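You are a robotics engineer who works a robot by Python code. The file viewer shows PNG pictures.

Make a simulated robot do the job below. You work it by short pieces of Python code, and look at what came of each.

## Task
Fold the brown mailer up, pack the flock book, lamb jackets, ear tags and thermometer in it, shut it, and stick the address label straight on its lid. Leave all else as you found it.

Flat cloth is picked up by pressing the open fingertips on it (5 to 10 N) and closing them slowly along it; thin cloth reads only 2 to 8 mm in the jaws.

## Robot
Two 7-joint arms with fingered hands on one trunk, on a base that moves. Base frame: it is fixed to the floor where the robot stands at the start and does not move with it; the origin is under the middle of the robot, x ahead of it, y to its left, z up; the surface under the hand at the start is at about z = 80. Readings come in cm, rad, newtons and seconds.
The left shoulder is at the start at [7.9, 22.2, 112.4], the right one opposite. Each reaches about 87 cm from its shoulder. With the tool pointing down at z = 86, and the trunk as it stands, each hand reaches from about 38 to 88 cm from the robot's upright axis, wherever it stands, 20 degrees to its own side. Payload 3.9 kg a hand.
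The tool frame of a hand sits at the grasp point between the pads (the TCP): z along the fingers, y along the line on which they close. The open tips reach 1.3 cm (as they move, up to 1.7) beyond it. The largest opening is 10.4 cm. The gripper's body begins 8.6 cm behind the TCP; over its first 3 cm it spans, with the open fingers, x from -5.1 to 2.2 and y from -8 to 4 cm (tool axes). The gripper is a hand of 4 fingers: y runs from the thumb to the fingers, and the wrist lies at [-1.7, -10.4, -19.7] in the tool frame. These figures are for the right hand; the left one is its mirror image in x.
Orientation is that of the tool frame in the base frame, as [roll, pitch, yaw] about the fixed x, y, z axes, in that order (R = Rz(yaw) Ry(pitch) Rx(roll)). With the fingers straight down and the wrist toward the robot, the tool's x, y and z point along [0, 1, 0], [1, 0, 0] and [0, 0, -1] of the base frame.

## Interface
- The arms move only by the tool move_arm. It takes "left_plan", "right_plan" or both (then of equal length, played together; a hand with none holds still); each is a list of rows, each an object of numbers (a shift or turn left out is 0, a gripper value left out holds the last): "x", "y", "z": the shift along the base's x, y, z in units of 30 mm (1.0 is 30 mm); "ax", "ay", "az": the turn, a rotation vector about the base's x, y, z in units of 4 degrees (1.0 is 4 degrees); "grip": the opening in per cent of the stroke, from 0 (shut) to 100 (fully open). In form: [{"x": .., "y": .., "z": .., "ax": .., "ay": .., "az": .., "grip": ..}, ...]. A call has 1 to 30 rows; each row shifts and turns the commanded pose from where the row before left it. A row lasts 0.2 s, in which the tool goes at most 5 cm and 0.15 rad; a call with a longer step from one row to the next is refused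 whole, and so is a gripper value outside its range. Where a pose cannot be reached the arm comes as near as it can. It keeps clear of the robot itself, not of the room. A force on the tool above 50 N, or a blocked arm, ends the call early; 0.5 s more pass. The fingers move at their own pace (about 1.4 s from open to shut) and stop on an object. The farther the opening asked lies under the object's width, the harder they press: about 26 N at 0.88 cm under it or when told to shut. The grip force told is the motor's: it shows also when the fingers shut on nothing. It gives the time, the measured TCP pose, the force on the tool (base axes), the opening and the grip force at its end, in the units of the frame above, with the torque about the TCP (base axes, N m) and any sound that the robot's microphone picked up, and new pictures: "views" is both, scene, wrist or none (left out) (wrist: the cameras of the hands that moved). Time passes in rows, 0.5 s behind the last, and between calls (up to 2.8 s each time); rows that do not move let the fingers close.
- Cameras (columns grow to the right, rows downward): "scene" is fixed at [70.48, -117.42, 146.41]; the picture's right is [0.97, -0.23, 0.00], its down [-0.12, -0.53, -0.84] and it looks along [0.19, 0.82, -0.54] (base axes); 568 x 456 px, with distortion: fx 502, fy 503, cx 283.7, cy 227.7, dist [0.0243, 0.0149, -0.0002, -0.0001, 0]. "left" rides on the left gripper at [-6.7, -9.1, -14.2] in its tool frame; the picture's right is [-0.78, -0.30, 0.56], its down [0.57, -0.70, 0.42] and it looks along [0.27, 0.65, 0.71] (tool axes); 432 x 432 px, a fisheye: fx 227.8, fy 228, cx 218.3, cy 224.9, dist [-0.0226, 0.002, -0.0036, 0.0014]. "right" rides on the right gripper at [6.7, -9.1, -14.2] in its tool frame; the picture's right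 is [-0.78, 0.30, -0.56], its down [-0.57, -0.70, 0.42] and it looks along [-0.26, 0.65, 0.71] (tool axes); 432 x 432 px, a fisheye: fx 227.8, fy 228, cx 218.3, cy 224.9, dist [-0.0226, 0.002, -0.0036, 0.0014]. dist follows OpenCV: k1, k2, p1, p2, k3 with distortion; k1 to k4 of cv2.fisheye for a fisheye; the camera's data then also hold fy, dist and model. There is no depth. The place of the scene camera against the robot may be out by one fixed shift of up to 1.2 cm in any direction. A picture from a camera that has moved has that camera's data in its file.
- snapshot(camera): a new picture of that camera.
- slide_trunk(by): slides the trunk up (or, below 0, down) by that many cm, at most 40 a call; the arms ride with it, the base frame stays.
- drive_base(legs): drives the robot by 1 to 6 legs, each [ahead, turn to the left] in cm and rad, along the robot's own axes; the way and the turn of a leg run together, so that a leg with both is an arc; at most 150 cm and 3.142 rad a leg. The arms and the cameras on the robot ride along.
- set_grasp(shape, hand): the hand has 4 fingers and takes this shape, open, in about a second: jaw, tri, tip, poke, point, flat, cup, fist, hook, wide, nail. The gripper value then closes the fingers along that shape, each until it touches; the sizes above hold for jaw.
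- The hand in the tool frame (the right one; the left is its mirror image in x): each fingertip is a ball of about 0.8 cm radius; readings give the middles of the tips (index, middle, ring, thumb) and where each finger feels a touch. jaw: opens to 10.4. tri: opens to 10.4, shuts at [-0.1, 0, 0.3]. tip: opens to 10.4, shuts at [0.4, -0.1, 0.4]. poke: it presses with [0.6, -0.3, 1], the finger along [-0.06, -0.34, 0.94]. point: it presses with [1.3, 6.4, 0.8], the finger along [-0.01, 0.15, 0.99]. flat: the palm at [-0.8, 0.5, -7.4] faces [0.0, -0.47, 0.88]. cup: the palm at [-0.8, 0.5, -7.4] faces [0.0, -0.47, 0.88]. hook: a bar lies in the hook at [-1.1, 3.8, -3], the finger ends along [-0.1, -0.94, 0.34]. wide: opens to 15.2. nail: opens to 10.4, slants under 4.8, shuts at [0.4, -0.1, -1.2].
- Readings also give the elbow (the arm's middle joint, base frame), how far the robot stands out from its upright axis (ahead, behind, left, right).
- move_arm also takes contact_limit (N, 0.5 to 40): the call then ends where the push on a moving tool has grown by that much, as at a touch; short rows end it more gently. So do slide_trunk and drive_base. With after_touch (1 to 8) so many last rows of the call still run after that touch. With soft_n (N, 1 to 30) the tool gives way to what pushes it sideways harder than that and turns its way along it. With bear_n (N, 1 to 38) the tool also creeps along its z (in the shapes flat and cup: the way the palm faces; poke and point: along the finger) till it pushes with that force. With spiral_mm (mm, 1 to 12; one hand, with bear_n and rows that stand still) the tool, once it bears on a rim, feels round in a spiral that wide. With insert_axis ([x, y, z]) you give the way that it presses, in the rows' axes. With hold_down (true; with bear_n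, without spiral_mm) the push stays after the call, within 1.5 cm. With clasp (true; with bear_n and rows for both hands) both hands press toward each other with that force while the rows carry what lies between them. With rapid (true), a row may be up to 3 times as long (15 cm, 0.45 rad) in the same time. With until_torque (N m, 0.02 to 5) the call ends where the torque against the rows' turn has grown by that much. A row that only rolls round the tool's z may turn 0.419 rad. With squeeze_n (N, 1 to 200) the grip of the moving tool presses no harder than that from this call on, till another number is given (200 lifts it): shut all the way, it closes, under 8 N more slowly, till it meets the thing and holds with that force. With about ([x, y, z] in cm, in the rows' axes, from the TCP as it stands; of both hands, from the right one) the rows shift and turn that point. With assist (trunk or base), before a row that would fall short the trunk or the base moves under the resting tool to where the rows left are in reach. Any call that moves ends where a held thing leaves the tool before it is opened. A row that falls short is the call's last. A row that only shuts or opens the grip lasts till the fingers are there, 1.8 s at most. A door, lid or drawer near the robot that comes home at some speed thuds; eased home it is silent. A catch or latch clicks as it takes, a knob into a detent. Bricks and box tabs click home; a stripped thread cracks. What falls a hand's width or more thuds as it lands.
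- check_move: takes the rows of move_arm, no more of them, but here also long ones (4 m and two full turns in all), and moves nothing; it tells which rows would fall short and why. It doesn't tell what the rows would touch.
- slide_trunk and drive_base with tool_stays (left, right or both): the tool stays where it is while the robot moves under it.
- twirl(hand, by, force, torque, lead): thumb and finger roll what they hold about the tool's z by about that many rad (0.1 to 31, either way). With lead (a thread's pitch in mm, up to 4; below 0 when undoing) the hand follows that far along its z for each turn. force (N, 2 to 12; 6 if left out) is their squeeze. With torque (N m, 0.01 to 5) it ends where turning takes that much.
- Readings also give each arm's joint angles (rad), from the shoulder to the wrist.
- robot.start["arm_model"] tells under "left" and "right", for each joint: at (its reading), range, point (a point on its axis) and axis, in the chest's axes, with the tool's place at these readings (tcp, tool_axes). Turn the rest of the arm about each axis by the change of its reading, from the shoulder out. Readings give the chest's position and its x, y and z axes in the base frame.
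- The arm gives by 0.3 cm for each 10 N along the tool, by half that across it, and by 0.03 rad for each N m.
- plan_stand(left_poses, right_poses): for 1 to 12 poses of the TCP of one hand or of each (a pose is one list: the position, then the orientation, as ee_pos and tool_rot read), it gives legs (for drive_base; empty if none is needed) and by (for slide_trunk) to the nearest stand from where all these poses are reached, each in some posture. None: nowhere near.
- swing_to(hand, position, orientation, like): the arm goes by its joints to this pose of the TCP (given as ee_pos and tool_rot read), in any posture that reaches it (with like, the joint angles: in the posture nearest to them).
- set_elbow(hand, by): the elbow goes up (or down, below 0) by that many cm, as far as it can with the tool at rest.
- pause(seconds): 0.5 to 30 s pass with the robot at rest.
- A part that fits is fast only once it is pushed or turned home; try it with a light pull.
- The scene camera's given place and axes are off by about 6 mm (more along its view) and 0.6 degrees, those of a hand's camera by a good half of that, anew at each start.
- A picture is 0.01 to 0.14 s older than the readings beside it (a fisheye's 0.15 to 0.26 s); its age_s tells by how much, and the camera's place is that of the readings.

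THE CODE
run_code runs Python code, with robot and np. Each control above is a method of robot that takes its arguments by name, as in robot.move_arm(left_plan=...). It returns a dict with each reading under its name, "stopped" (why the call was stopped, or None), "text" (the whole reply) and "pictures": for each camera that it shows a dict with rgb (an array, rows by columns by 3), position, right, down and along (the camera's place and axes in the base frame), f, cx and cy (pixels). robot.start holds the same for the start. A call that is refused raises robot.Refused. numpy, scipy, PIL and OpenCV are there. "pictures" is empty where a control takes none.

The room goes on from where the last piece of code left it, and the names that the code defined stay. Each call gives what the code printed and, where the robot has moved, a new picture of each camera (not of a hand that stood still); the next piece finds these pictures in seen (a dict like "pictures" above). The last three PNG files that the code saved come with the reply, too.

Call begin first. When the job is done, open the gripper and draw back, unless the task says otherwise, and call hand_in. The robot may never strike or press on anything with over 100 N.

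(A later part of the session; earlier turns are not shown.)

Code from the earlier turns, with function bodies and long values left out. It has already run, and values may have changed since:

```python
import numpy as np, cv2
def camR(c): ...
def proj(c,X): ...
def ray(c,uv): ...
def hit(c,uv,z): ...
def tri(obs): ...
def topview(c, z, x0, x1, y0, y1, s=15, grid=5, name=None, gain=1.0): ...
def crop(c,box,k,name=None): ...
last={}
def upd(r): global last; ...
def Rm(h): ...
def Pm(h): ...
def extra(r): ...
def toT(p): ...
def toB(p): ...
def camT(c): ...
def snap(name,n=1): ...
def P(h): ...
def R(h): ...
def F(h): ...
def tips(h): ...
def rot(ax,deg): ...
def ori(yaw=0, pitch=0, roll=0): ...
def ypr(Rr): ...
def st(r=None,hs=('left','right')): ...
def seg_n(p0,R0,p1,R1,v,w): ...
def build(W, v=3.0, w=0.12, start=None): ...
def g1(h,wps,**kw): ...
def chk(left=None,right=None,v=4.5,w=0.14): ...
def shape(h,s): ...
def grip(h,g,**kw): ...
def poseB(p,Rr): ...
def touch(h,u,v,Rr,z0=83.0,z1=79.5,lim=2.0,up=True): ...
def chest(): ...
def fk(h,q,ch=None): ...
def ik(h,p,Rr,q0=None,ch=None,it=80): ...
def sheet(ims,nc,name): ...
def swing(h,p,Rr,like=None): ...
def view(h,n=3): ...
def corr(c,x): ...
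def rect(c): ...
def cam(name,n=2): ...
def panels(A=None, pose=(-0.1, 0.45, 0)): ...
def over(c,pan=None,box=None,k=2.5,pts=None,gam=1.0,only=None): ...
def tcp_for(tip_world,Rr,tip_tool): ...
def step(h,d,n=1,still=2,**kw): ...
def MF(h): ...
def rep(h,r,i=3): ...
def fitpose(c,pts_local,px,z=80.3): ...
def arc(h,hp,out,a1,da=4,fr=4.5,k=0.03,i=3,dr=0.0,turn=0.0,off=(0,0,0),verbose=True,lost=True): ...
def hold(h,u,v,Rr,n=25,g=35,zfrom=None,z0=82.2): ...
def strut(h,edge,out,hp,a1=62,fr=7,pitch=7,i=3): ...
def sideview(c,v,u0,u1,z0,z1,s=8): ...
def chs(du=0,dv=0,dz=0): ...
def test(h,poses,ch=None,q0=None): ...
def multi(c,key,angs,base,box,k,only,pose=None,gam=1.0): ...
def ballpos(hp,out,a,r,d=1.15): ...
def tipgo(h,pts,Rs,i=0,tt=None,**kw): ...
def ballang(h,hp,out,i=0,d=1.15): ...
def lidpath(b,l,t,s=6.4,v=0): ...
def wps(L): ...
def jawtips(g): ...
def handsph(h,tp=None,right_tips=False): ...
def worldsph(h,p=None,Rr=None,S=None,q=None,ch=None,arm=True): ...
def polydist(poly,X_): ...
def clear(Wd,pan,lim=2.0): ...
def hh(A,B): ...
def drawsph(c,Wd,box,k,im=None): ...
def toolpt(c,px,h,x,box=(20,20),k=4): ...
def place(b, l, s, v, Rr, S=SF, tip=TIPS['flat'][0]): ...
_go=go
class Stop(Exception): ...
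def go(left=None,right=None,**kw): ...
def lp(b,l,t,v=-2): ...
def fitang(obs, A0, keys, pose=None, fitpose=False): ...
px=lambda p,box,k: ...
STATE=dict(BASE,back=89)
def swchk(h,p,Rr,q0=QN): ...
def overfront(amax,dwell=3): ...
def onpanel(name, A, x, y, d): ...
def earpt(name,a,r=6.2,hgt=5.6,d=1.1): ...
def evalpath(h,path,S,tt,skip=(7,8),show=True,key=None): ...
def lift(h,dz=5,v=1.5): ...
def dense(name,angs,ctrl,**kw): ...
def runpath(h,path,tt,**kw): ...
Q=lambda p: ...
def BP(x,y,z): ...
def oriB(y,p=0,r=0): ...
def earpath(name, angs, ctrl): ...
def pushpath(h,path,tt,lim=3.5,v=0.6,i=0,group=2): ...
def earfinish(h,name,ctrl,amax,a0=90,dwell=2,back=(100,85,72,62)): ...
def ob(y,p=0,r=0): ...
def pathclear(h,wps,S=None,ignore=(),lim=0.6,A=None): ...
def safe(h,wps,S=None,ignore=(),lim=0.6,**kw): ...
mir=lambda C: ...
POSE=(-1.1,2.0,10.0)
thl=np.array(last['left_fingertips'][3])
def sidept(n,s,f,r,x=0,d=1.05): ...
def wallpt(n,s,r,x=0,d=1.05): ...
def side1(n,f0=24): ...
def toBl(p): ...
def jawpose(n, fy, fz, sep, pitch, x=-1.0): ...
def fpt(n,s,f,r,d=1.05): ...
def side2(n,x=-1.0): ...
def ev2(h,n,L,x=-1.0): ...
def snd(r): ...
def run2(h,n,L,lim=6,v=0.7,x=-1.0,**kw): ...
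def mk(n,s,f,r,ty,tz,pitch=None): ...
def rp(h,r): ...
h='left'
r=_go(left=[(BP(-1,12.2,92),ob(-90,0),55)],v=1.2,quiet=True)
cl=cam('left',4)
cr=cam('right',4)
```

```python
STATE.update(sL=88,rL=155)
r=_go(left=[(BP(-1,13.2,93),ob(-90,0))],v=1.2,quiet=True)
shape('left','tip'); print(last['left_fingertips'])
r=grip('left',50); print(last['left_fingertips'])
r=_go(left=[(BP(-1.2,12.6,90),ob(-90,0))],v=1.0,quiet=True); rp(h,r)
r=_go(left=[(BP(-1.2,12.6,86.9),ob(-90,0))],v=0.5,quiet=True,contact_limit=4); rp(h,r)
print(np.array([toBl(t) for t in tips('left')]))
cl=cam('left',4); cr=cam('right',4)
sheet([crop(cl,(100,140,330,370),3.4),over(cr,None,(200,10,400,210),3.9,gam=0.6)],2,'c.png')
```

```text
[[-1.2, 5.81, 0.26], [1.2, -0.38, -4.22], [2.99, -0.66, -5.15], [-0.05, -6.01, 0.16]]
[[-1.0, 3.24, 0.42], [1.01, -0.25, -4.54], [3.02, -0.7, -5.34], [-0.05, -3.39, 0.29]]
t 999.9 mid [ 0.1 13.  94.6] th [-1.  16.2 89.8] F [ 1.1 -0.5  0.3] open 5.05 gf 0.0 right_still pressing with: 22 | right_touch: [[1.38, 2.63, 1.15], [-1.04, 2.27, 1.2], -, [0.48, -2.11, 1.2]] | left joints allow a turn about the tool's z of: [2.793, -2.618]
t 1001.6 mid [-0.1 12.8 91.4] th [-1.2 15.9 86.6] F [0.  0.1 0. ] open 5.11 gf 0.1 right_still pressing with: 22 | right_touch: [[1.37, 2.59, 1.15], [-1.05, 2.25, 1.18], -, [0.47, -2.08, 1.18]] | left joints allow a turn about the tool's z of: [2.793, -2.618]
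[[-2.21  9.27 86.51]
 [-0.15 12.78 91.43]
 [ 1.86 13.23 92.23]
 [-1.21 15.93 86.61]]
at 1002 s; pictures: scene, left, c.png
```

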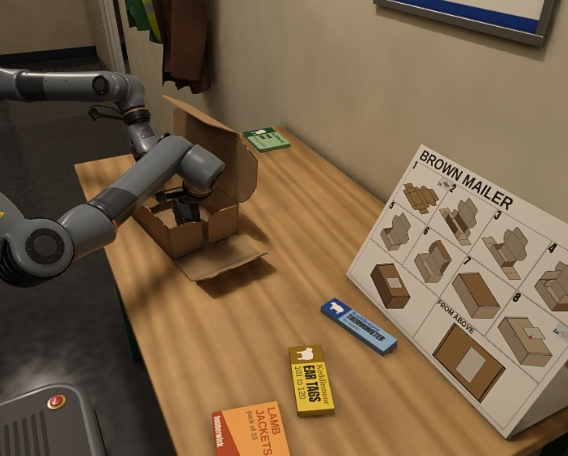

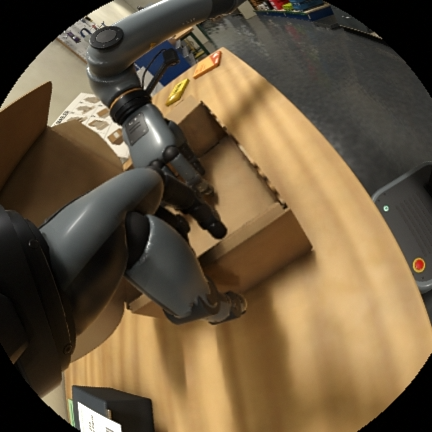

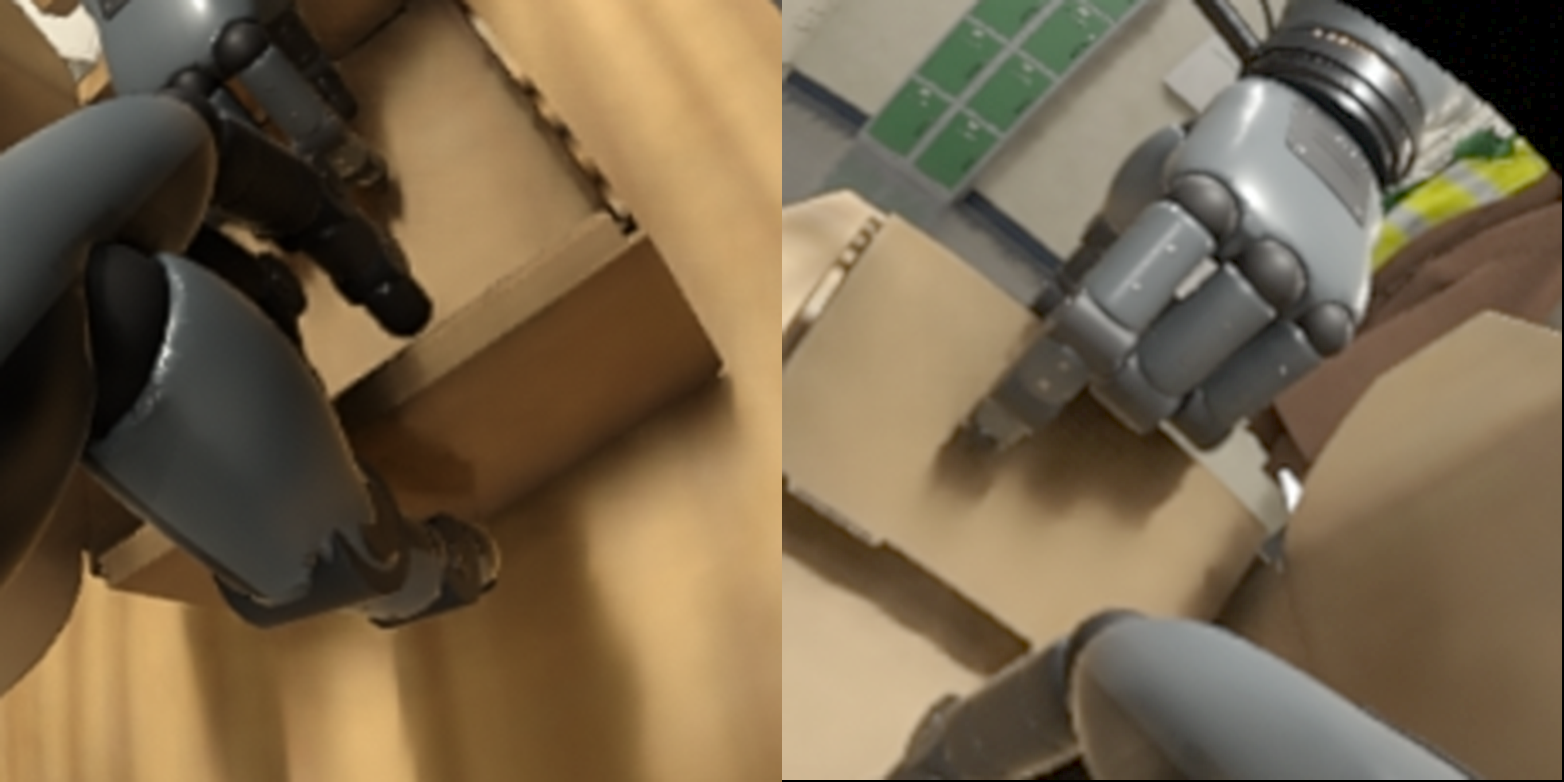

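```python
def rq(h,r):
    tb=np.array([toBl(t) for t in tips(h)])
    print('t',r['time'],'tcp',toBl(P(h)).round(2),'idx',tb[0].round(1),'th',tb[3].round(1),'F',(F(h)@rot('z',POSE[2])).round(1),'open',last[h+'_opening'],'gf',last[h+'_gripper_force'],r.get(h+'_touch'),[l for l in extra(r).split(' | ') if not any(w in l for w in('_touch','mean force','still pressing','joints allow'))])
r=_go(left=[(BP(-1.2,12.7,86.7),ob(-90,0),25),None],v=0.3,quiet=True); rq(h,r)
r=_go(left=[(BP(-1.2,12.7,86.6),ob(-90,0),13),None,None],v=0.3,quiet=True); rq(h,r)
r=_go(left=[(BP(-1.2,12.7,85.2),ob(-90,0))],v=0.15,quiet=True,contact_limit=5); rq(h,r)
cl=cam('left',4); cr=cam('right',4)
sheet([crop(cl,(100,140,330,370),3.4),over(cr,None,(180,20,380,220),3.9,gam=0.6)],2,'c.png')
```

```text
t 1002.5 tcp [-1.36 12.61 86.74] idx [-2.2 10.1 86.3] th [-1.3 14.8 86.6] F [ 0.  -3.   0.1] open 3.53 gf 5.1 [[-0.88, 1.87, 0.69], [1.14, 0.32, -2.26], None, None] []
t 1003.6 tcp [-1.32 12.58 86.44] idx [-2.1 11.  86.1] th [-1.3 13.6 86.3] F [-0.7 -4.3 -0.9] open 2.04 gf 10.3 [[-0.81, 0.96, 0.38], [1.05, 0.59, -2.48], None, None] []
t 1004.8 tcp [-1.41 12.62 86.28] idx [-2.3 11.3 86. ] th [-1.4 13.5 86.1] F [-2.1 -3.3  1.2] open 1.54 gf 7.9 [[-0.78, 0.87, 0.23], None, None, [-0.08, -0.1, 0.14]] ["stopped in row 4 (left hand): the force on the tool changed by as much as was asked; the commanded pose now lies on the row's line, as far along as the tool got"]
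at 1005 s; pictures: scene, left, c.png
```

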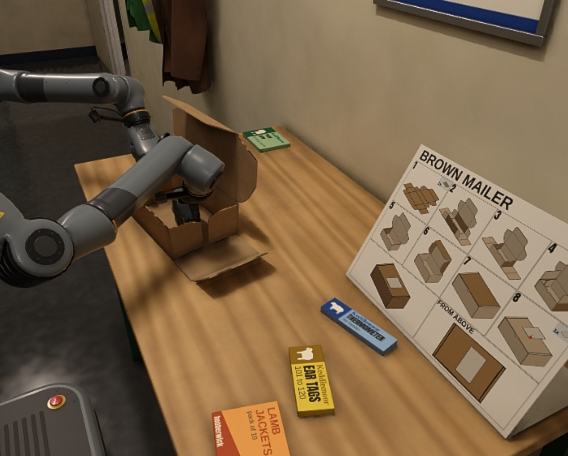

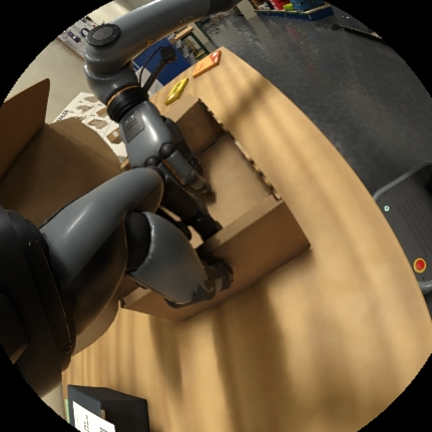

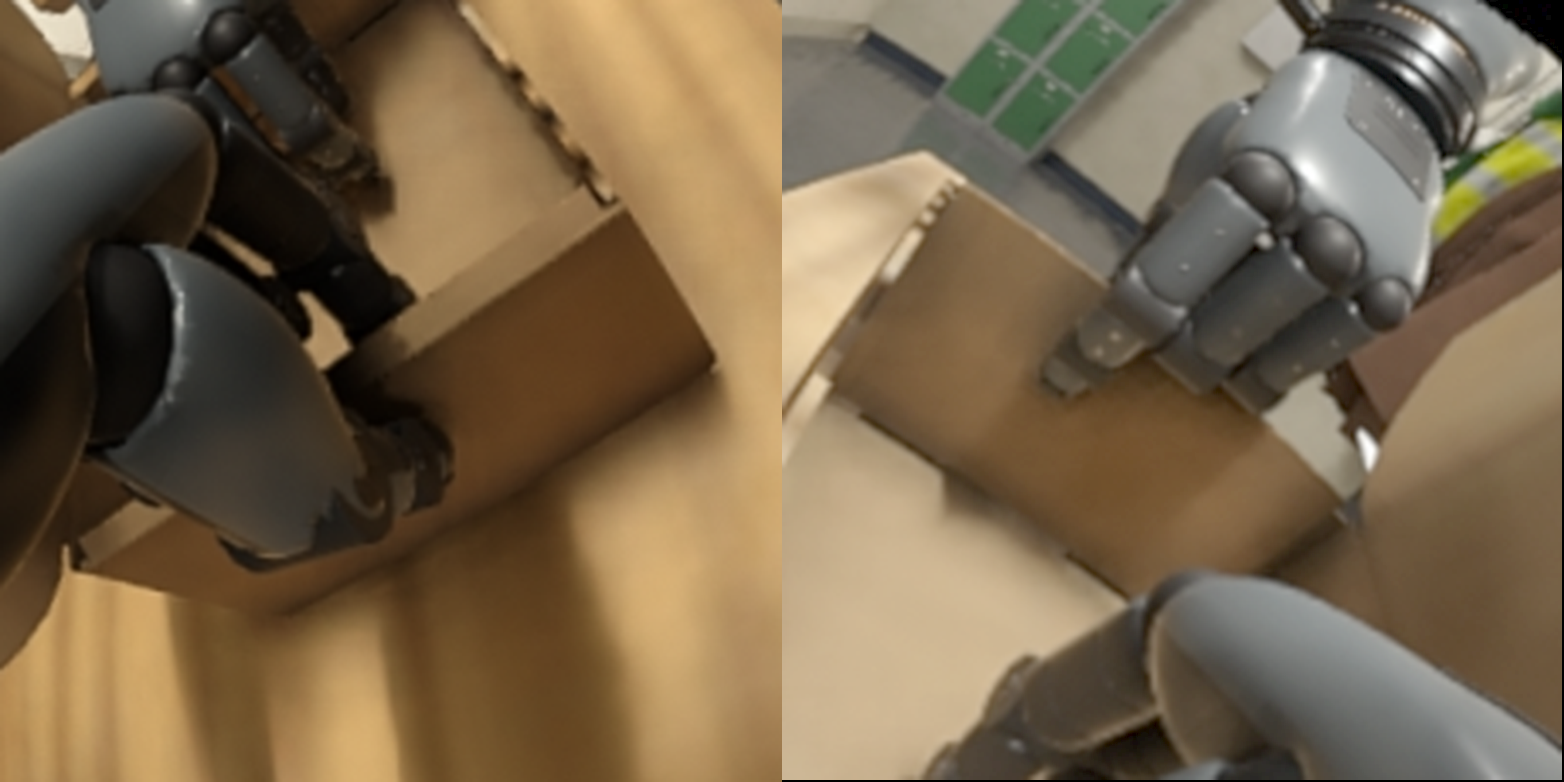

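```python
r=upd(robot.move_arm(left_plan=[{}]*14,bear_n=22)); rq(h,r); print(last['left_wrist_torque'],last['left_fingertips'])
cl=cam('left',4); cr=cam('right',4)
sheet([crop(cl,(100,140,330,370),3.4),over(cr,None,(180,20,380,220),3.9,gam=0.6)],2,'c.png')
```

```text
t 1006.8 tcp [-0.89 12.44 86.19] idx [-1.7 10.9 85.7] th [-0.8 13.9 85.8] F [-2.5  2.6 12.5] open 1.29 gf 0.0 [[-0.82, 0.76, 0.41], [1.12, 0.7, -2.37], None, None] ['heard: click, click', 'stopped in row 8 (left hand): the held thing left the tool; the commanded pose is now the measured one']
[-0.07, -0.23, 0.06] [[-0.8, 1.52, 0.48], [1.09, -0.47, -4.93], [2.97, -0.73, -5.41], [0.03, -1.45, 0.32]]
at 1007 s; pictures: scene, c.png
```

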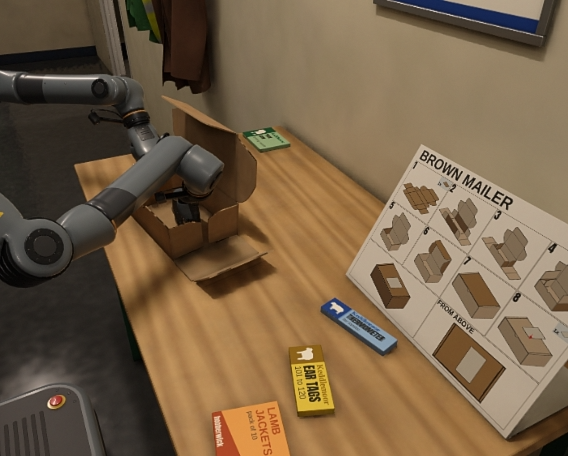

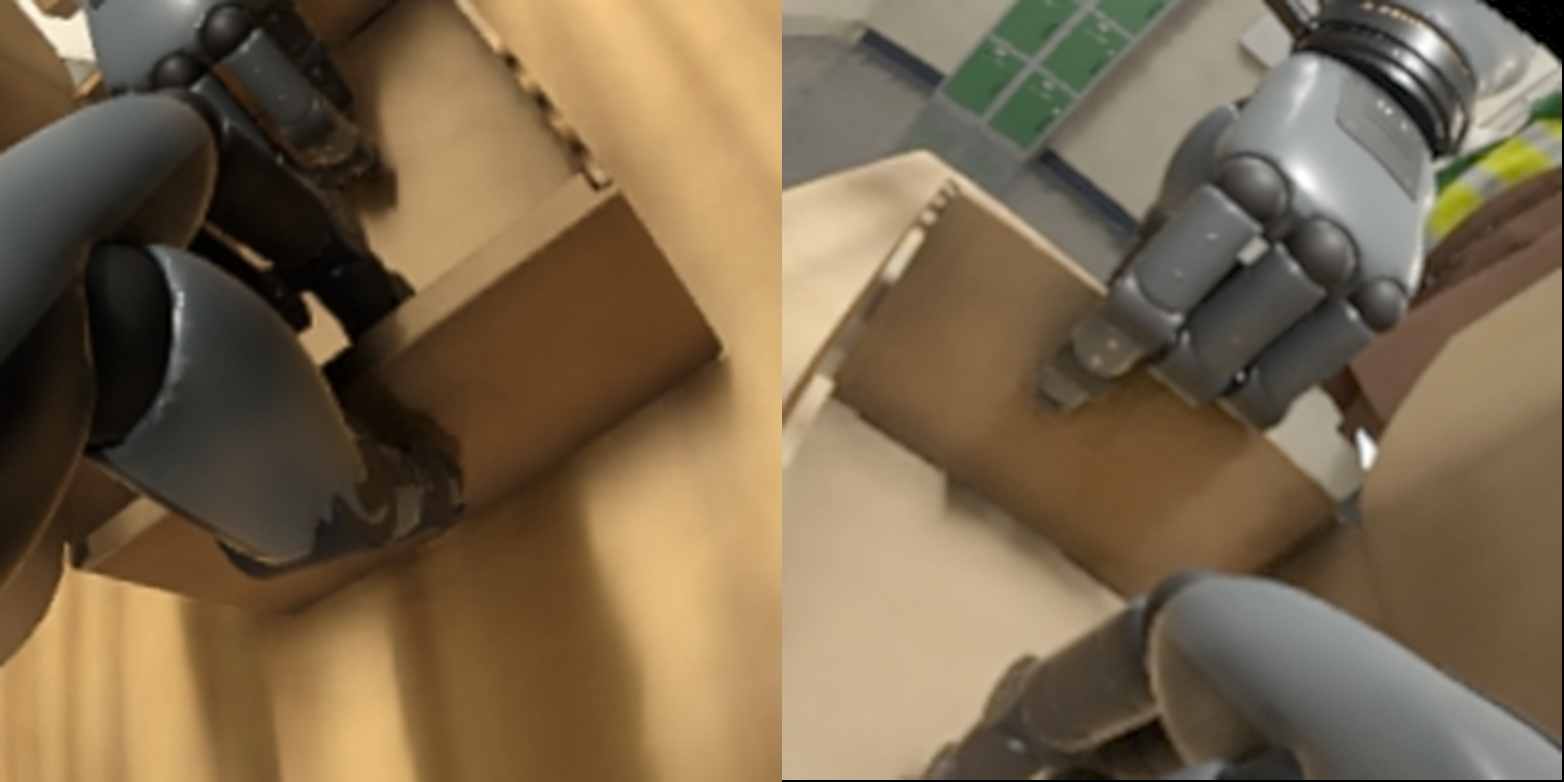

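```python
r=upd(robot.move_arm(left_plan=[{}]*12,bear_n=18)); rq(h,r)
r=upd(robot.move_arm(left_plan=[{'grip':45.}]+[{}]*2)); rq(h,r)
lift('left',6.5,v=0.8); rq(h,r)
cl=cam('left',4); cr=cam('right',4)
sheet([crop(cl,(100,170,330,400),3.4),over(cr,None,(180,20,380,220),3.9,gam=0.6)],2,'c.png')
```

```text
t 1009.7 tcp [-1.01 12.36 86.32] idx [-1.8 11.  85.8] th [-1. 14. 86.] F [-0.9  2.  18. ] open 1.25 gf 0.1 [[-0.9, 0.75, 0.41], [1.1, 0.56, -2.2], None, None] []
t 1012.0 tcp [-0.8  12.3  86.61] idx [-1.9  9.2 86.2] th [-0.8 15.5 86.2] F [-0.3  0.3 -0.6] open 4.64 gf 0.1 None []
t 1012.0 tcp [-0.69 12.43 93.21] idx [-1.7  9.3 92.8] th [-0.7 15.6 92.9] F [-0.4  0.7  0.7] open 4.65 gf 0.0 None []
at 1015 s; pictures: scene, left, c.png
```

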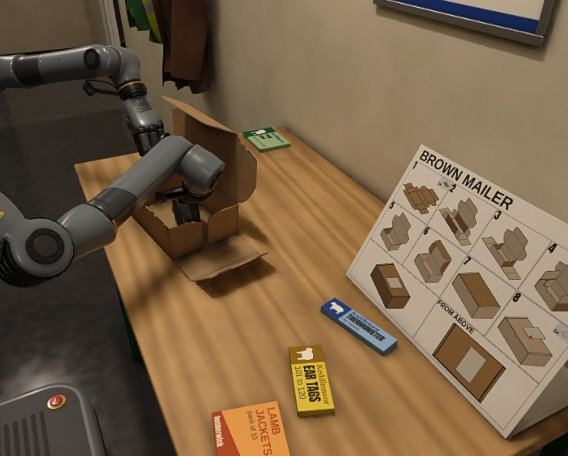

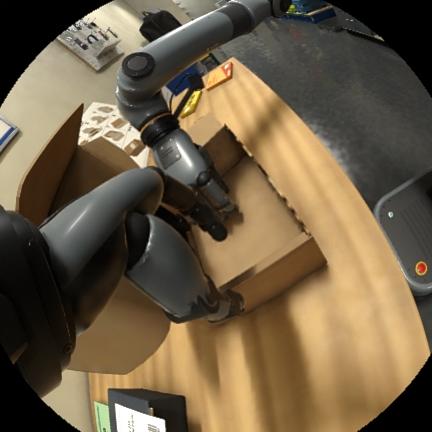

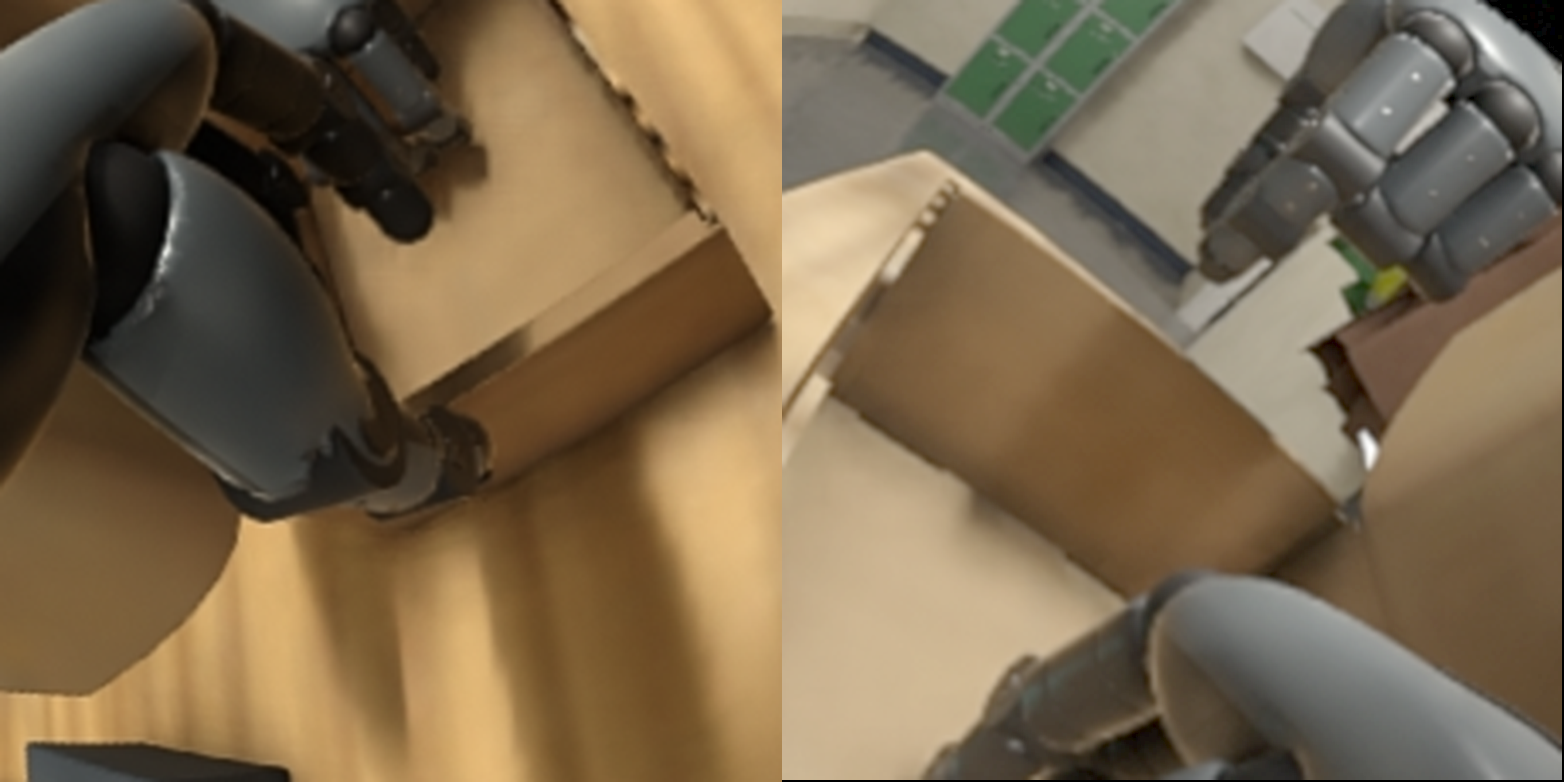

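```python
STATE.update(sL=90,rL=180,back=86.5,efL=90,ebL=90)
print(thl)
r=_go(right=[(P('right')+[0,0,0.6],None)],v=0.4,quiet=True)
print(pathclear('right',[(BP(-1.5,-6.2,93),ob(85,0)),(BP(-2,-24,94),ob(90,10)),(BP(-1,-31,92),ob(90,22))],ignore=('floor','table')))
lift('right',2); 
safe('right',[(BP(-1.5,-6.2,93),ob(85,0)),(BP(-2,-24,94),ob(90,10)),(BP(-1,-31,92),ob(90,22))],ignore=('floor','table'),v=2.0)
shape('right','nail'); grip('right',45,squeeze_n=200); print(last['right_fingertips'])
shape('left','jaw'); grip('left',35,squeeze_n=200)
st()
print(pathclear('left',[(BP(-0.8,6.2,93),ob(-80,0)),(BP(-0.8,6.2,82.2),ob(-80,0))],ignore=('floor','table')))
cs=cam('scene',4); cl=cam('left'); cr=cam('right')
pan=panels(STATE,POSE)
over(cs,pan,(110,80,310,300),4.2).save('a.png')
sheet([over(cl,pan,None,1.8),over(cr,pan,None,1.8)],2,'c.png')
```

```text
[-0.19 -3.14 -1.13]
(np.True_, {'efR': (1.4, 31, 0), 'tuck': (1.0, 52, 5)}, 7.7, np.float64(0.0))
[[1.0, 3.06, -1.16], [-1.14, -0.34, -4.64], [-3.04, -0.78, -5.37], [0.07, -3.17, -1.27]]
  left [-4.02 14.08 93.09] ypr [-79.7   0.7   1. ] F [-0.1 -0.2 -0.4] open 3.54 gf 0.0 jaw
  right [  3.25 -28.99  92.  ] ypr [99.8 21.9  0.4] F [ 0.5 -0.4  0.1] open 4.6 gf 0.1 nail
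(np.True_, {'tuck': (1.0, 52, 3), 'rL': (0.6, 31, 8), 'efL': (0.7, 31, 9), 'sL': (1.3, 31, 8)}, 27.4, np.float64(0.0))
at 1027 s; pictures: scene, right, left, a.png, c.png
```

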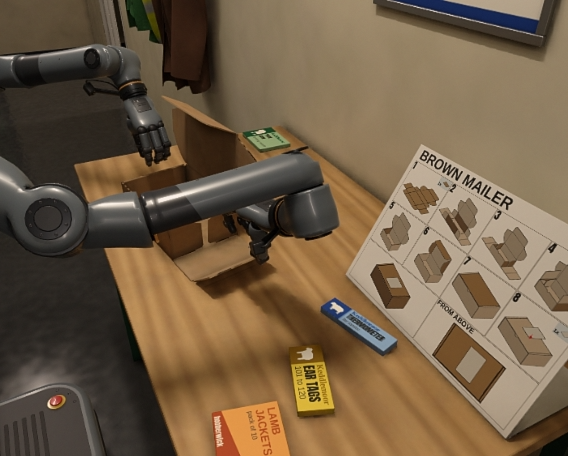

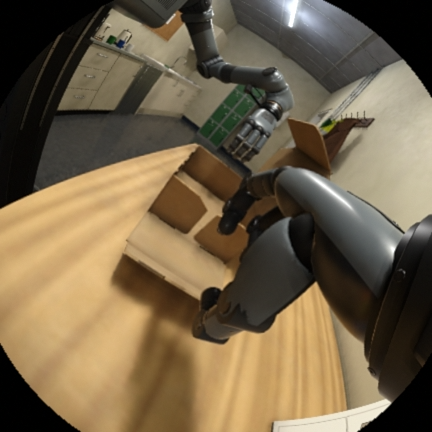

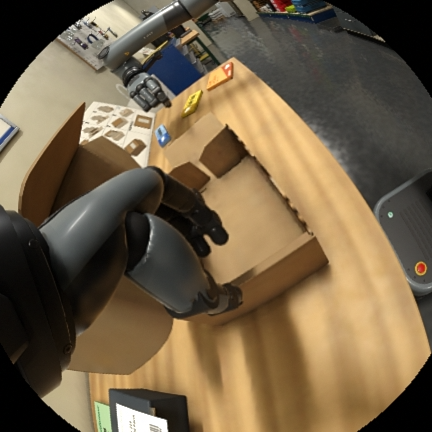

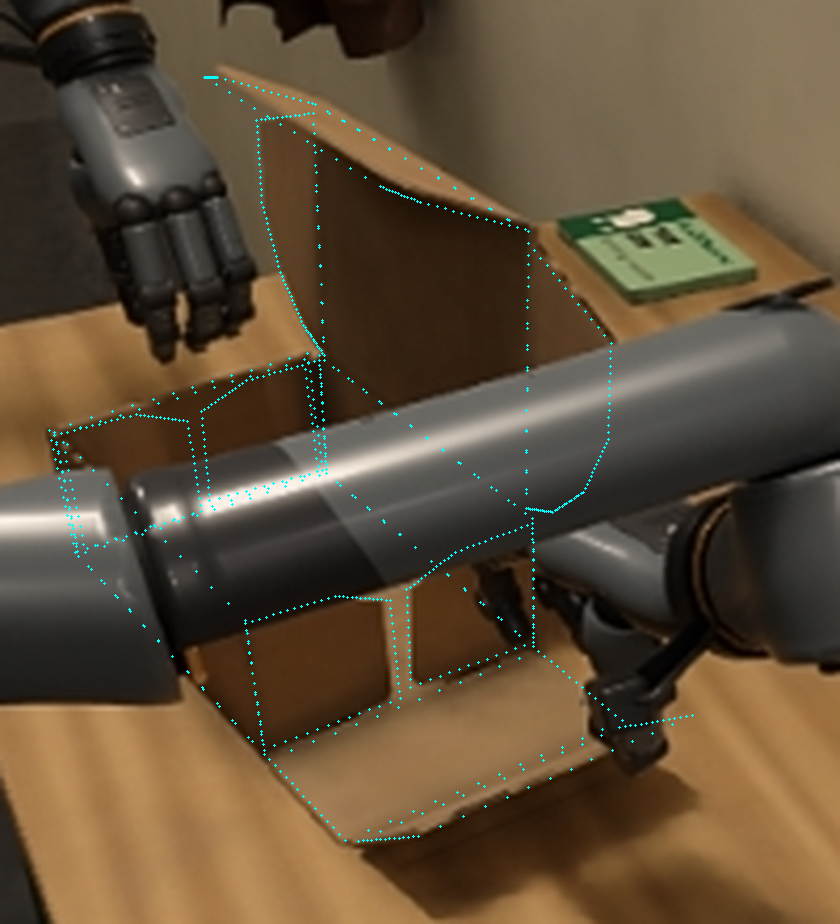

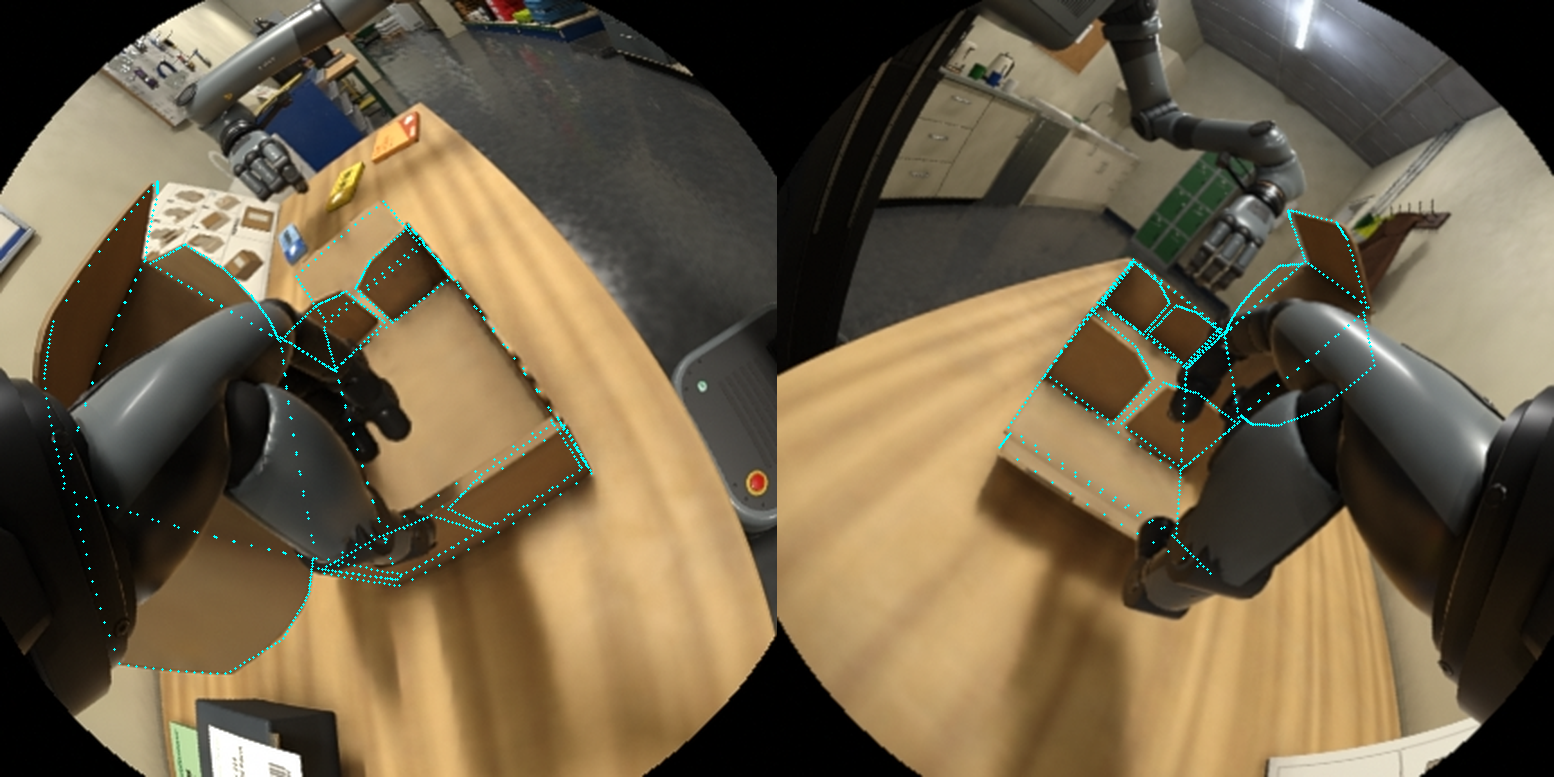

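```python
STATE.update(rR=30,tuck=64)
safe('left',[(BP(-1.0,5.9,93),ob(-80,0)),(BP(-1.0,5.9,83.5),ob(-80,0))],ignore=('floor','table'),lim=0.5,v=1.2,contact_limit=3)
b=BP(-1.0,5.9,82)
hold('left',b[0],b[1],ob(-80,0),n=22)
thr=np.array([0.07,-3.17,-1.2])
S=handsph('right')
p1=side1('R',30)
evalpath('right',p1,S,thr,skip=(len(S)-22,len(S)-23));
print(len(S))
```

```text
left [-3.14  7.47 81.65] ypr [-69.8  -0.1   0.2] F [-0.4  2.3 22.2] open 3.57 gf 0.0 jaw
{'sR': 0, 'rR': 30} [  2.8 -26.   83. ] (100.0, 22.0, 0.0) ik 0.0 0 [ 0.7  0.7 -0.4  0.9  1.9 -1.6 -1.7] {'rR': (-0.0, 36)} hh 20.7
{'sR': 2, 'rR': 42} [  2.6 -24.8  84.5] (100.0, 22.0, 0.0) ik 0.0 0 [ 0.6  0.7 -0.4  1.   1.9 -1.6 -1.7] {'rR': (0.0, 36)} hh 19.8
{'sR': 10, 'rR': 53} [  2.3 -23.   87. ] (100.0, 22.0, 0.0) ik 0.0 0 [ 0.6  0.7 -0.4  1.2  1.9 -1.5 -1.6] {'rR': (0.7, 36)} hh 18.5
{'sR': 20, 'rR': 59} [  1.9 -21.   89.3] (100.0, 22.0, 0.0) ik 0.0 0 [ 0.6  0.8 -0.4  1.3  1.9 -1.5 -1.5] {'rR': (1.0, 27)} hh 17.1
{'sR': 33, 'rR': 62} [  1.5 -18.4  91.4] (100.0, 22.0, 0.0) ik 0.0 0 [ 0.6  0.8 -0.4  1.4  1.9 -1.5 -1.4] {'rR': (0.6, 15)} hh 15.3
{'sR': 46, 'rR': 64} [  1.  -15.5  92.8] (100.0, 22.0, 0.0) ik 0.0 0 [ 0.6  0.8 -0.4  1.5  1.9 -1.4 -1.3] {'rR': (0.6, 15)} hh 13.0
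{'sR': 60, 'rR': 65} [  0.4 -12.3  93.5] (100.0, 20.0, 0.0) ik 0.0 0 [ 0.6  0.7 -0.5  1.6  1.9 -1.4 -1.2] {'rR': (0.9, 15)} hh 10.1
{'sR': 70, 'rR': 66} [-0.  -9.9 93.5] (100.0, 19.0, 0.0) ik 0.0 0 [ 0.6  0.7 -0.5  1.6  1.8 -1.3 -1.1] {'rR': (1.2, 15)} hh 7.9
{'sR': 79, 'rR': 67} [-0.4 -7.8 93.1] (100.0, 18.0, 0.0) ik 0.0 0 [ 0.6  0.7 -0.6  1.6  1.8 -1.3 -1.1] {} hh 5.8
{'sR': 87, 'rR': 68} [-0.7 -6.  92.4] (100.0, 17.0, 0.0) ik 0.0 0 [ 0.6  0.7 -0.6  1.6  1.7 -1.3 -1.1] {} hh 3.9
60
at 1037 s; pictures: scene, left
```

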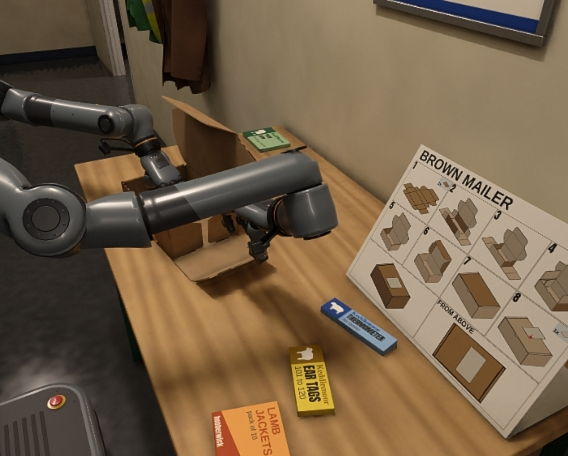

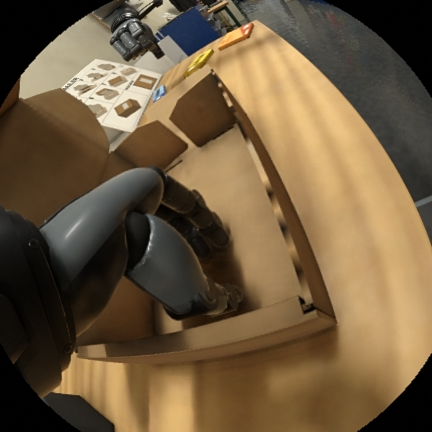

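```python
Rr=ob(90,22)
wps=[(tcp_for(BP(-1,-31.0,88),Rr,thr),Rr),(tcp_for(BP(-1,-31.0,82.5),Rr,thr),Rr),(tcp_for(BP(-1,-28.6,82.5),Rr,thr),Rr)]
print(pathclear('right',wps,ignore=('table',)))
safe('right',wps,ignore=('table',),lim=0.2,v=1.0,contact_limit=3)
print(np.array([toBl(t) for t in tips('right')]))
ok=pushpath('right',p1,thr,lim=5,v=0.7,i=3,group=2)
if ok:
    r=upd(robot.pause(seconds=2.5))
st()
cs=cam('scene',4); cl=cam('left'); cr=cam('right')
pan=panels(dict(STATE,sR=85,rR=72),POSE)
sheet([over(cl,pan,(40,0,300,260),3,only=['sR','rR','efR','ebR']),over(cr,pan,None,1.8,only=['sR','rR','floor'])],2,'c.png')
```

```text
(False, {'rR': (0.2, 25, 5)}, 21.0, np.float64(0.0))
[[ -1.46 -22.71  84.67]
 [  0.67 -27.18  86.61]
 [  2.57 -27.86  87.12]
 [ -0.54 -28.53  82.42]]
  a {'sR': 2, 'rR': 42} tip [  2.41 -25.04  84.58] F [-0.9 -0.7 -0.1] [None, None, None, [0.12, -2.41, -1.63]] []
  a {'sR': 20, 'rR': 59} tip [  2.12 -20.97  89.44] F [ 0.2 -1.5 -0.1] [None, None, None, [-0.25, -2.5, -0.66]] []
  a {'sR': 46, 'rR': 64} tip [  0.83 -15.55  92.75] F [-0.6 -1.2  0.1] [None, None, None, [-0.47, -2.63, -0.46]] []
  a {'sR': 70, 'rR': 66} tip [ 0.05 -9.9  93.56] F [-0.4 -1.6 -0.2] [None, None, None, [0.66, -2.72, -0.45]] []
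  a {'sR': 87, 'rR': 68} tip [-0.51 -6.15 92.53] F [-0.3 -0.1  1.4] [None, None, None, [0.44, -2.77, -0.33]] []
  left [-3.18  7.35 81.57] ypr [-69.9   0.1   0.2] F [ 0.   2.3 22. ] open 3.62 gf 0.1 jaw
  right [-1.17 -2.67 92.27] ypr [100.3  17.3  -0.2] F [-0.3  0.6  0.7] open 4.59 gf 0.1 nail
at 1059 s; pictures: scene, right, c.png
```

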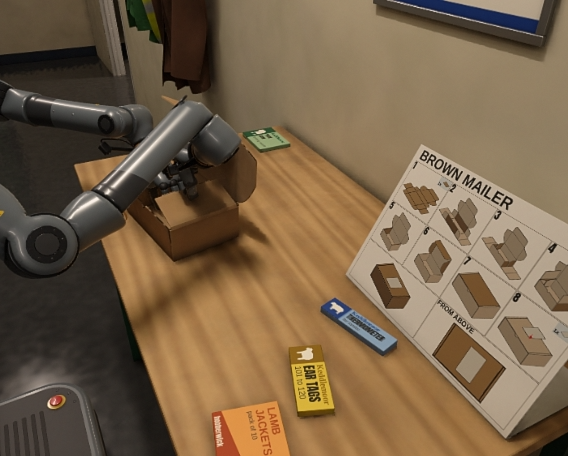

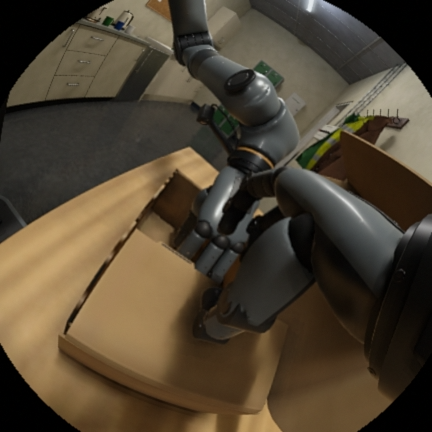

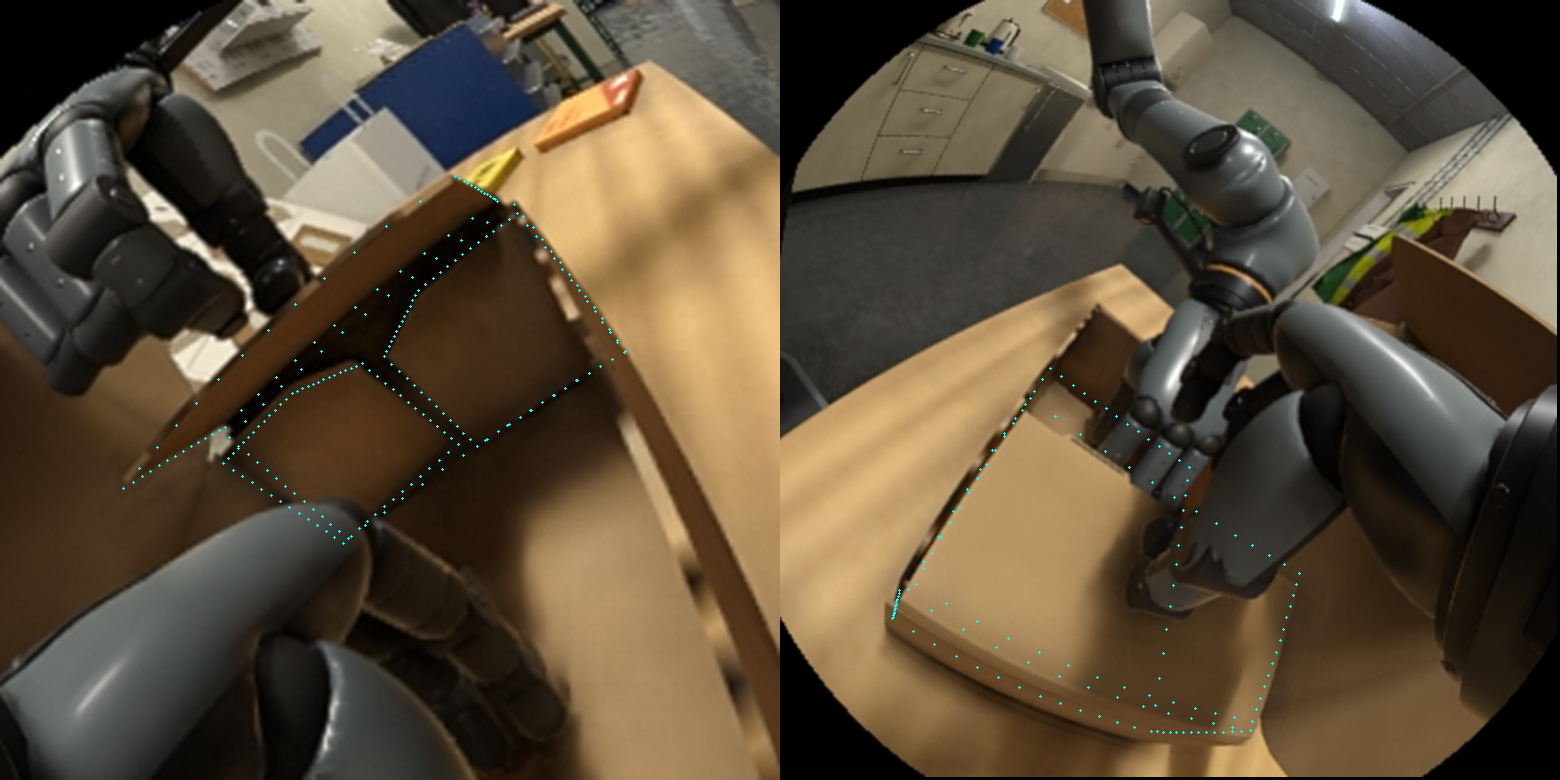

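```python
pb=[({'sR':s,'rR':f},sidept('R',s,f,r_,x=-1),(100.,pi,0.)) for s,f,r_,pi in [(79,64,6.4,18),(70,60,6.7,19),(60,56,7,20),(50,52,7.1,22),(43,48,7.1,22),(40,42,7.1,22)]]
ok=pushpath('right',pb,thr,lim=5,v=0.9,i=3,group=2)
if ok:
    lift('right',5,v=1.0)
st()
cs=cam('scene',4); cl=cam('left'); cr=cam('right')
pan=panels(dict(STATE,sR=41,rR=50),POSE)
sheet([over(cl,pan,(40,0,300,260),3,only=['sR','rR']),over(cr,pan,None,1.8,only=['sR','rR','floor'])],2,'c.png')
over(cs,pan,(110,130,310,300),4.2,only=['sR','rR']).save('a.png')
```

```text
a {'sR': 70, 'rR': 60} tip [-0.01 -9.88 94.53] F [-0.4 -0.6  0.1] [None, None, None, [-0.46, -2.48, -0.44]] []
  a {'sR': 50, 'rR': 52} tip [  1.06 -15.96  94.5 ] F [ 0.4 -0.2 -0.1] None []
  a {'sR': 40, 'rR': 42} tip [  1.6  -19.37  93.14] F [-0.1 -0.4 -0.5] None []
  left [-3.18  7.37 81.55] ypr [-69.8  -0.    0.2] F [-2.   2.1 22.6] open 3.69 gf 0.0 jaw
  right [  1.2  -15.89  98.08] ypr [100.3  21.8   0.1] F [-0.9  0.3 -0.2] open 4.63 gf 0.1 nail
at 1068 s; pictures: scene, right, c.png, a.png
```

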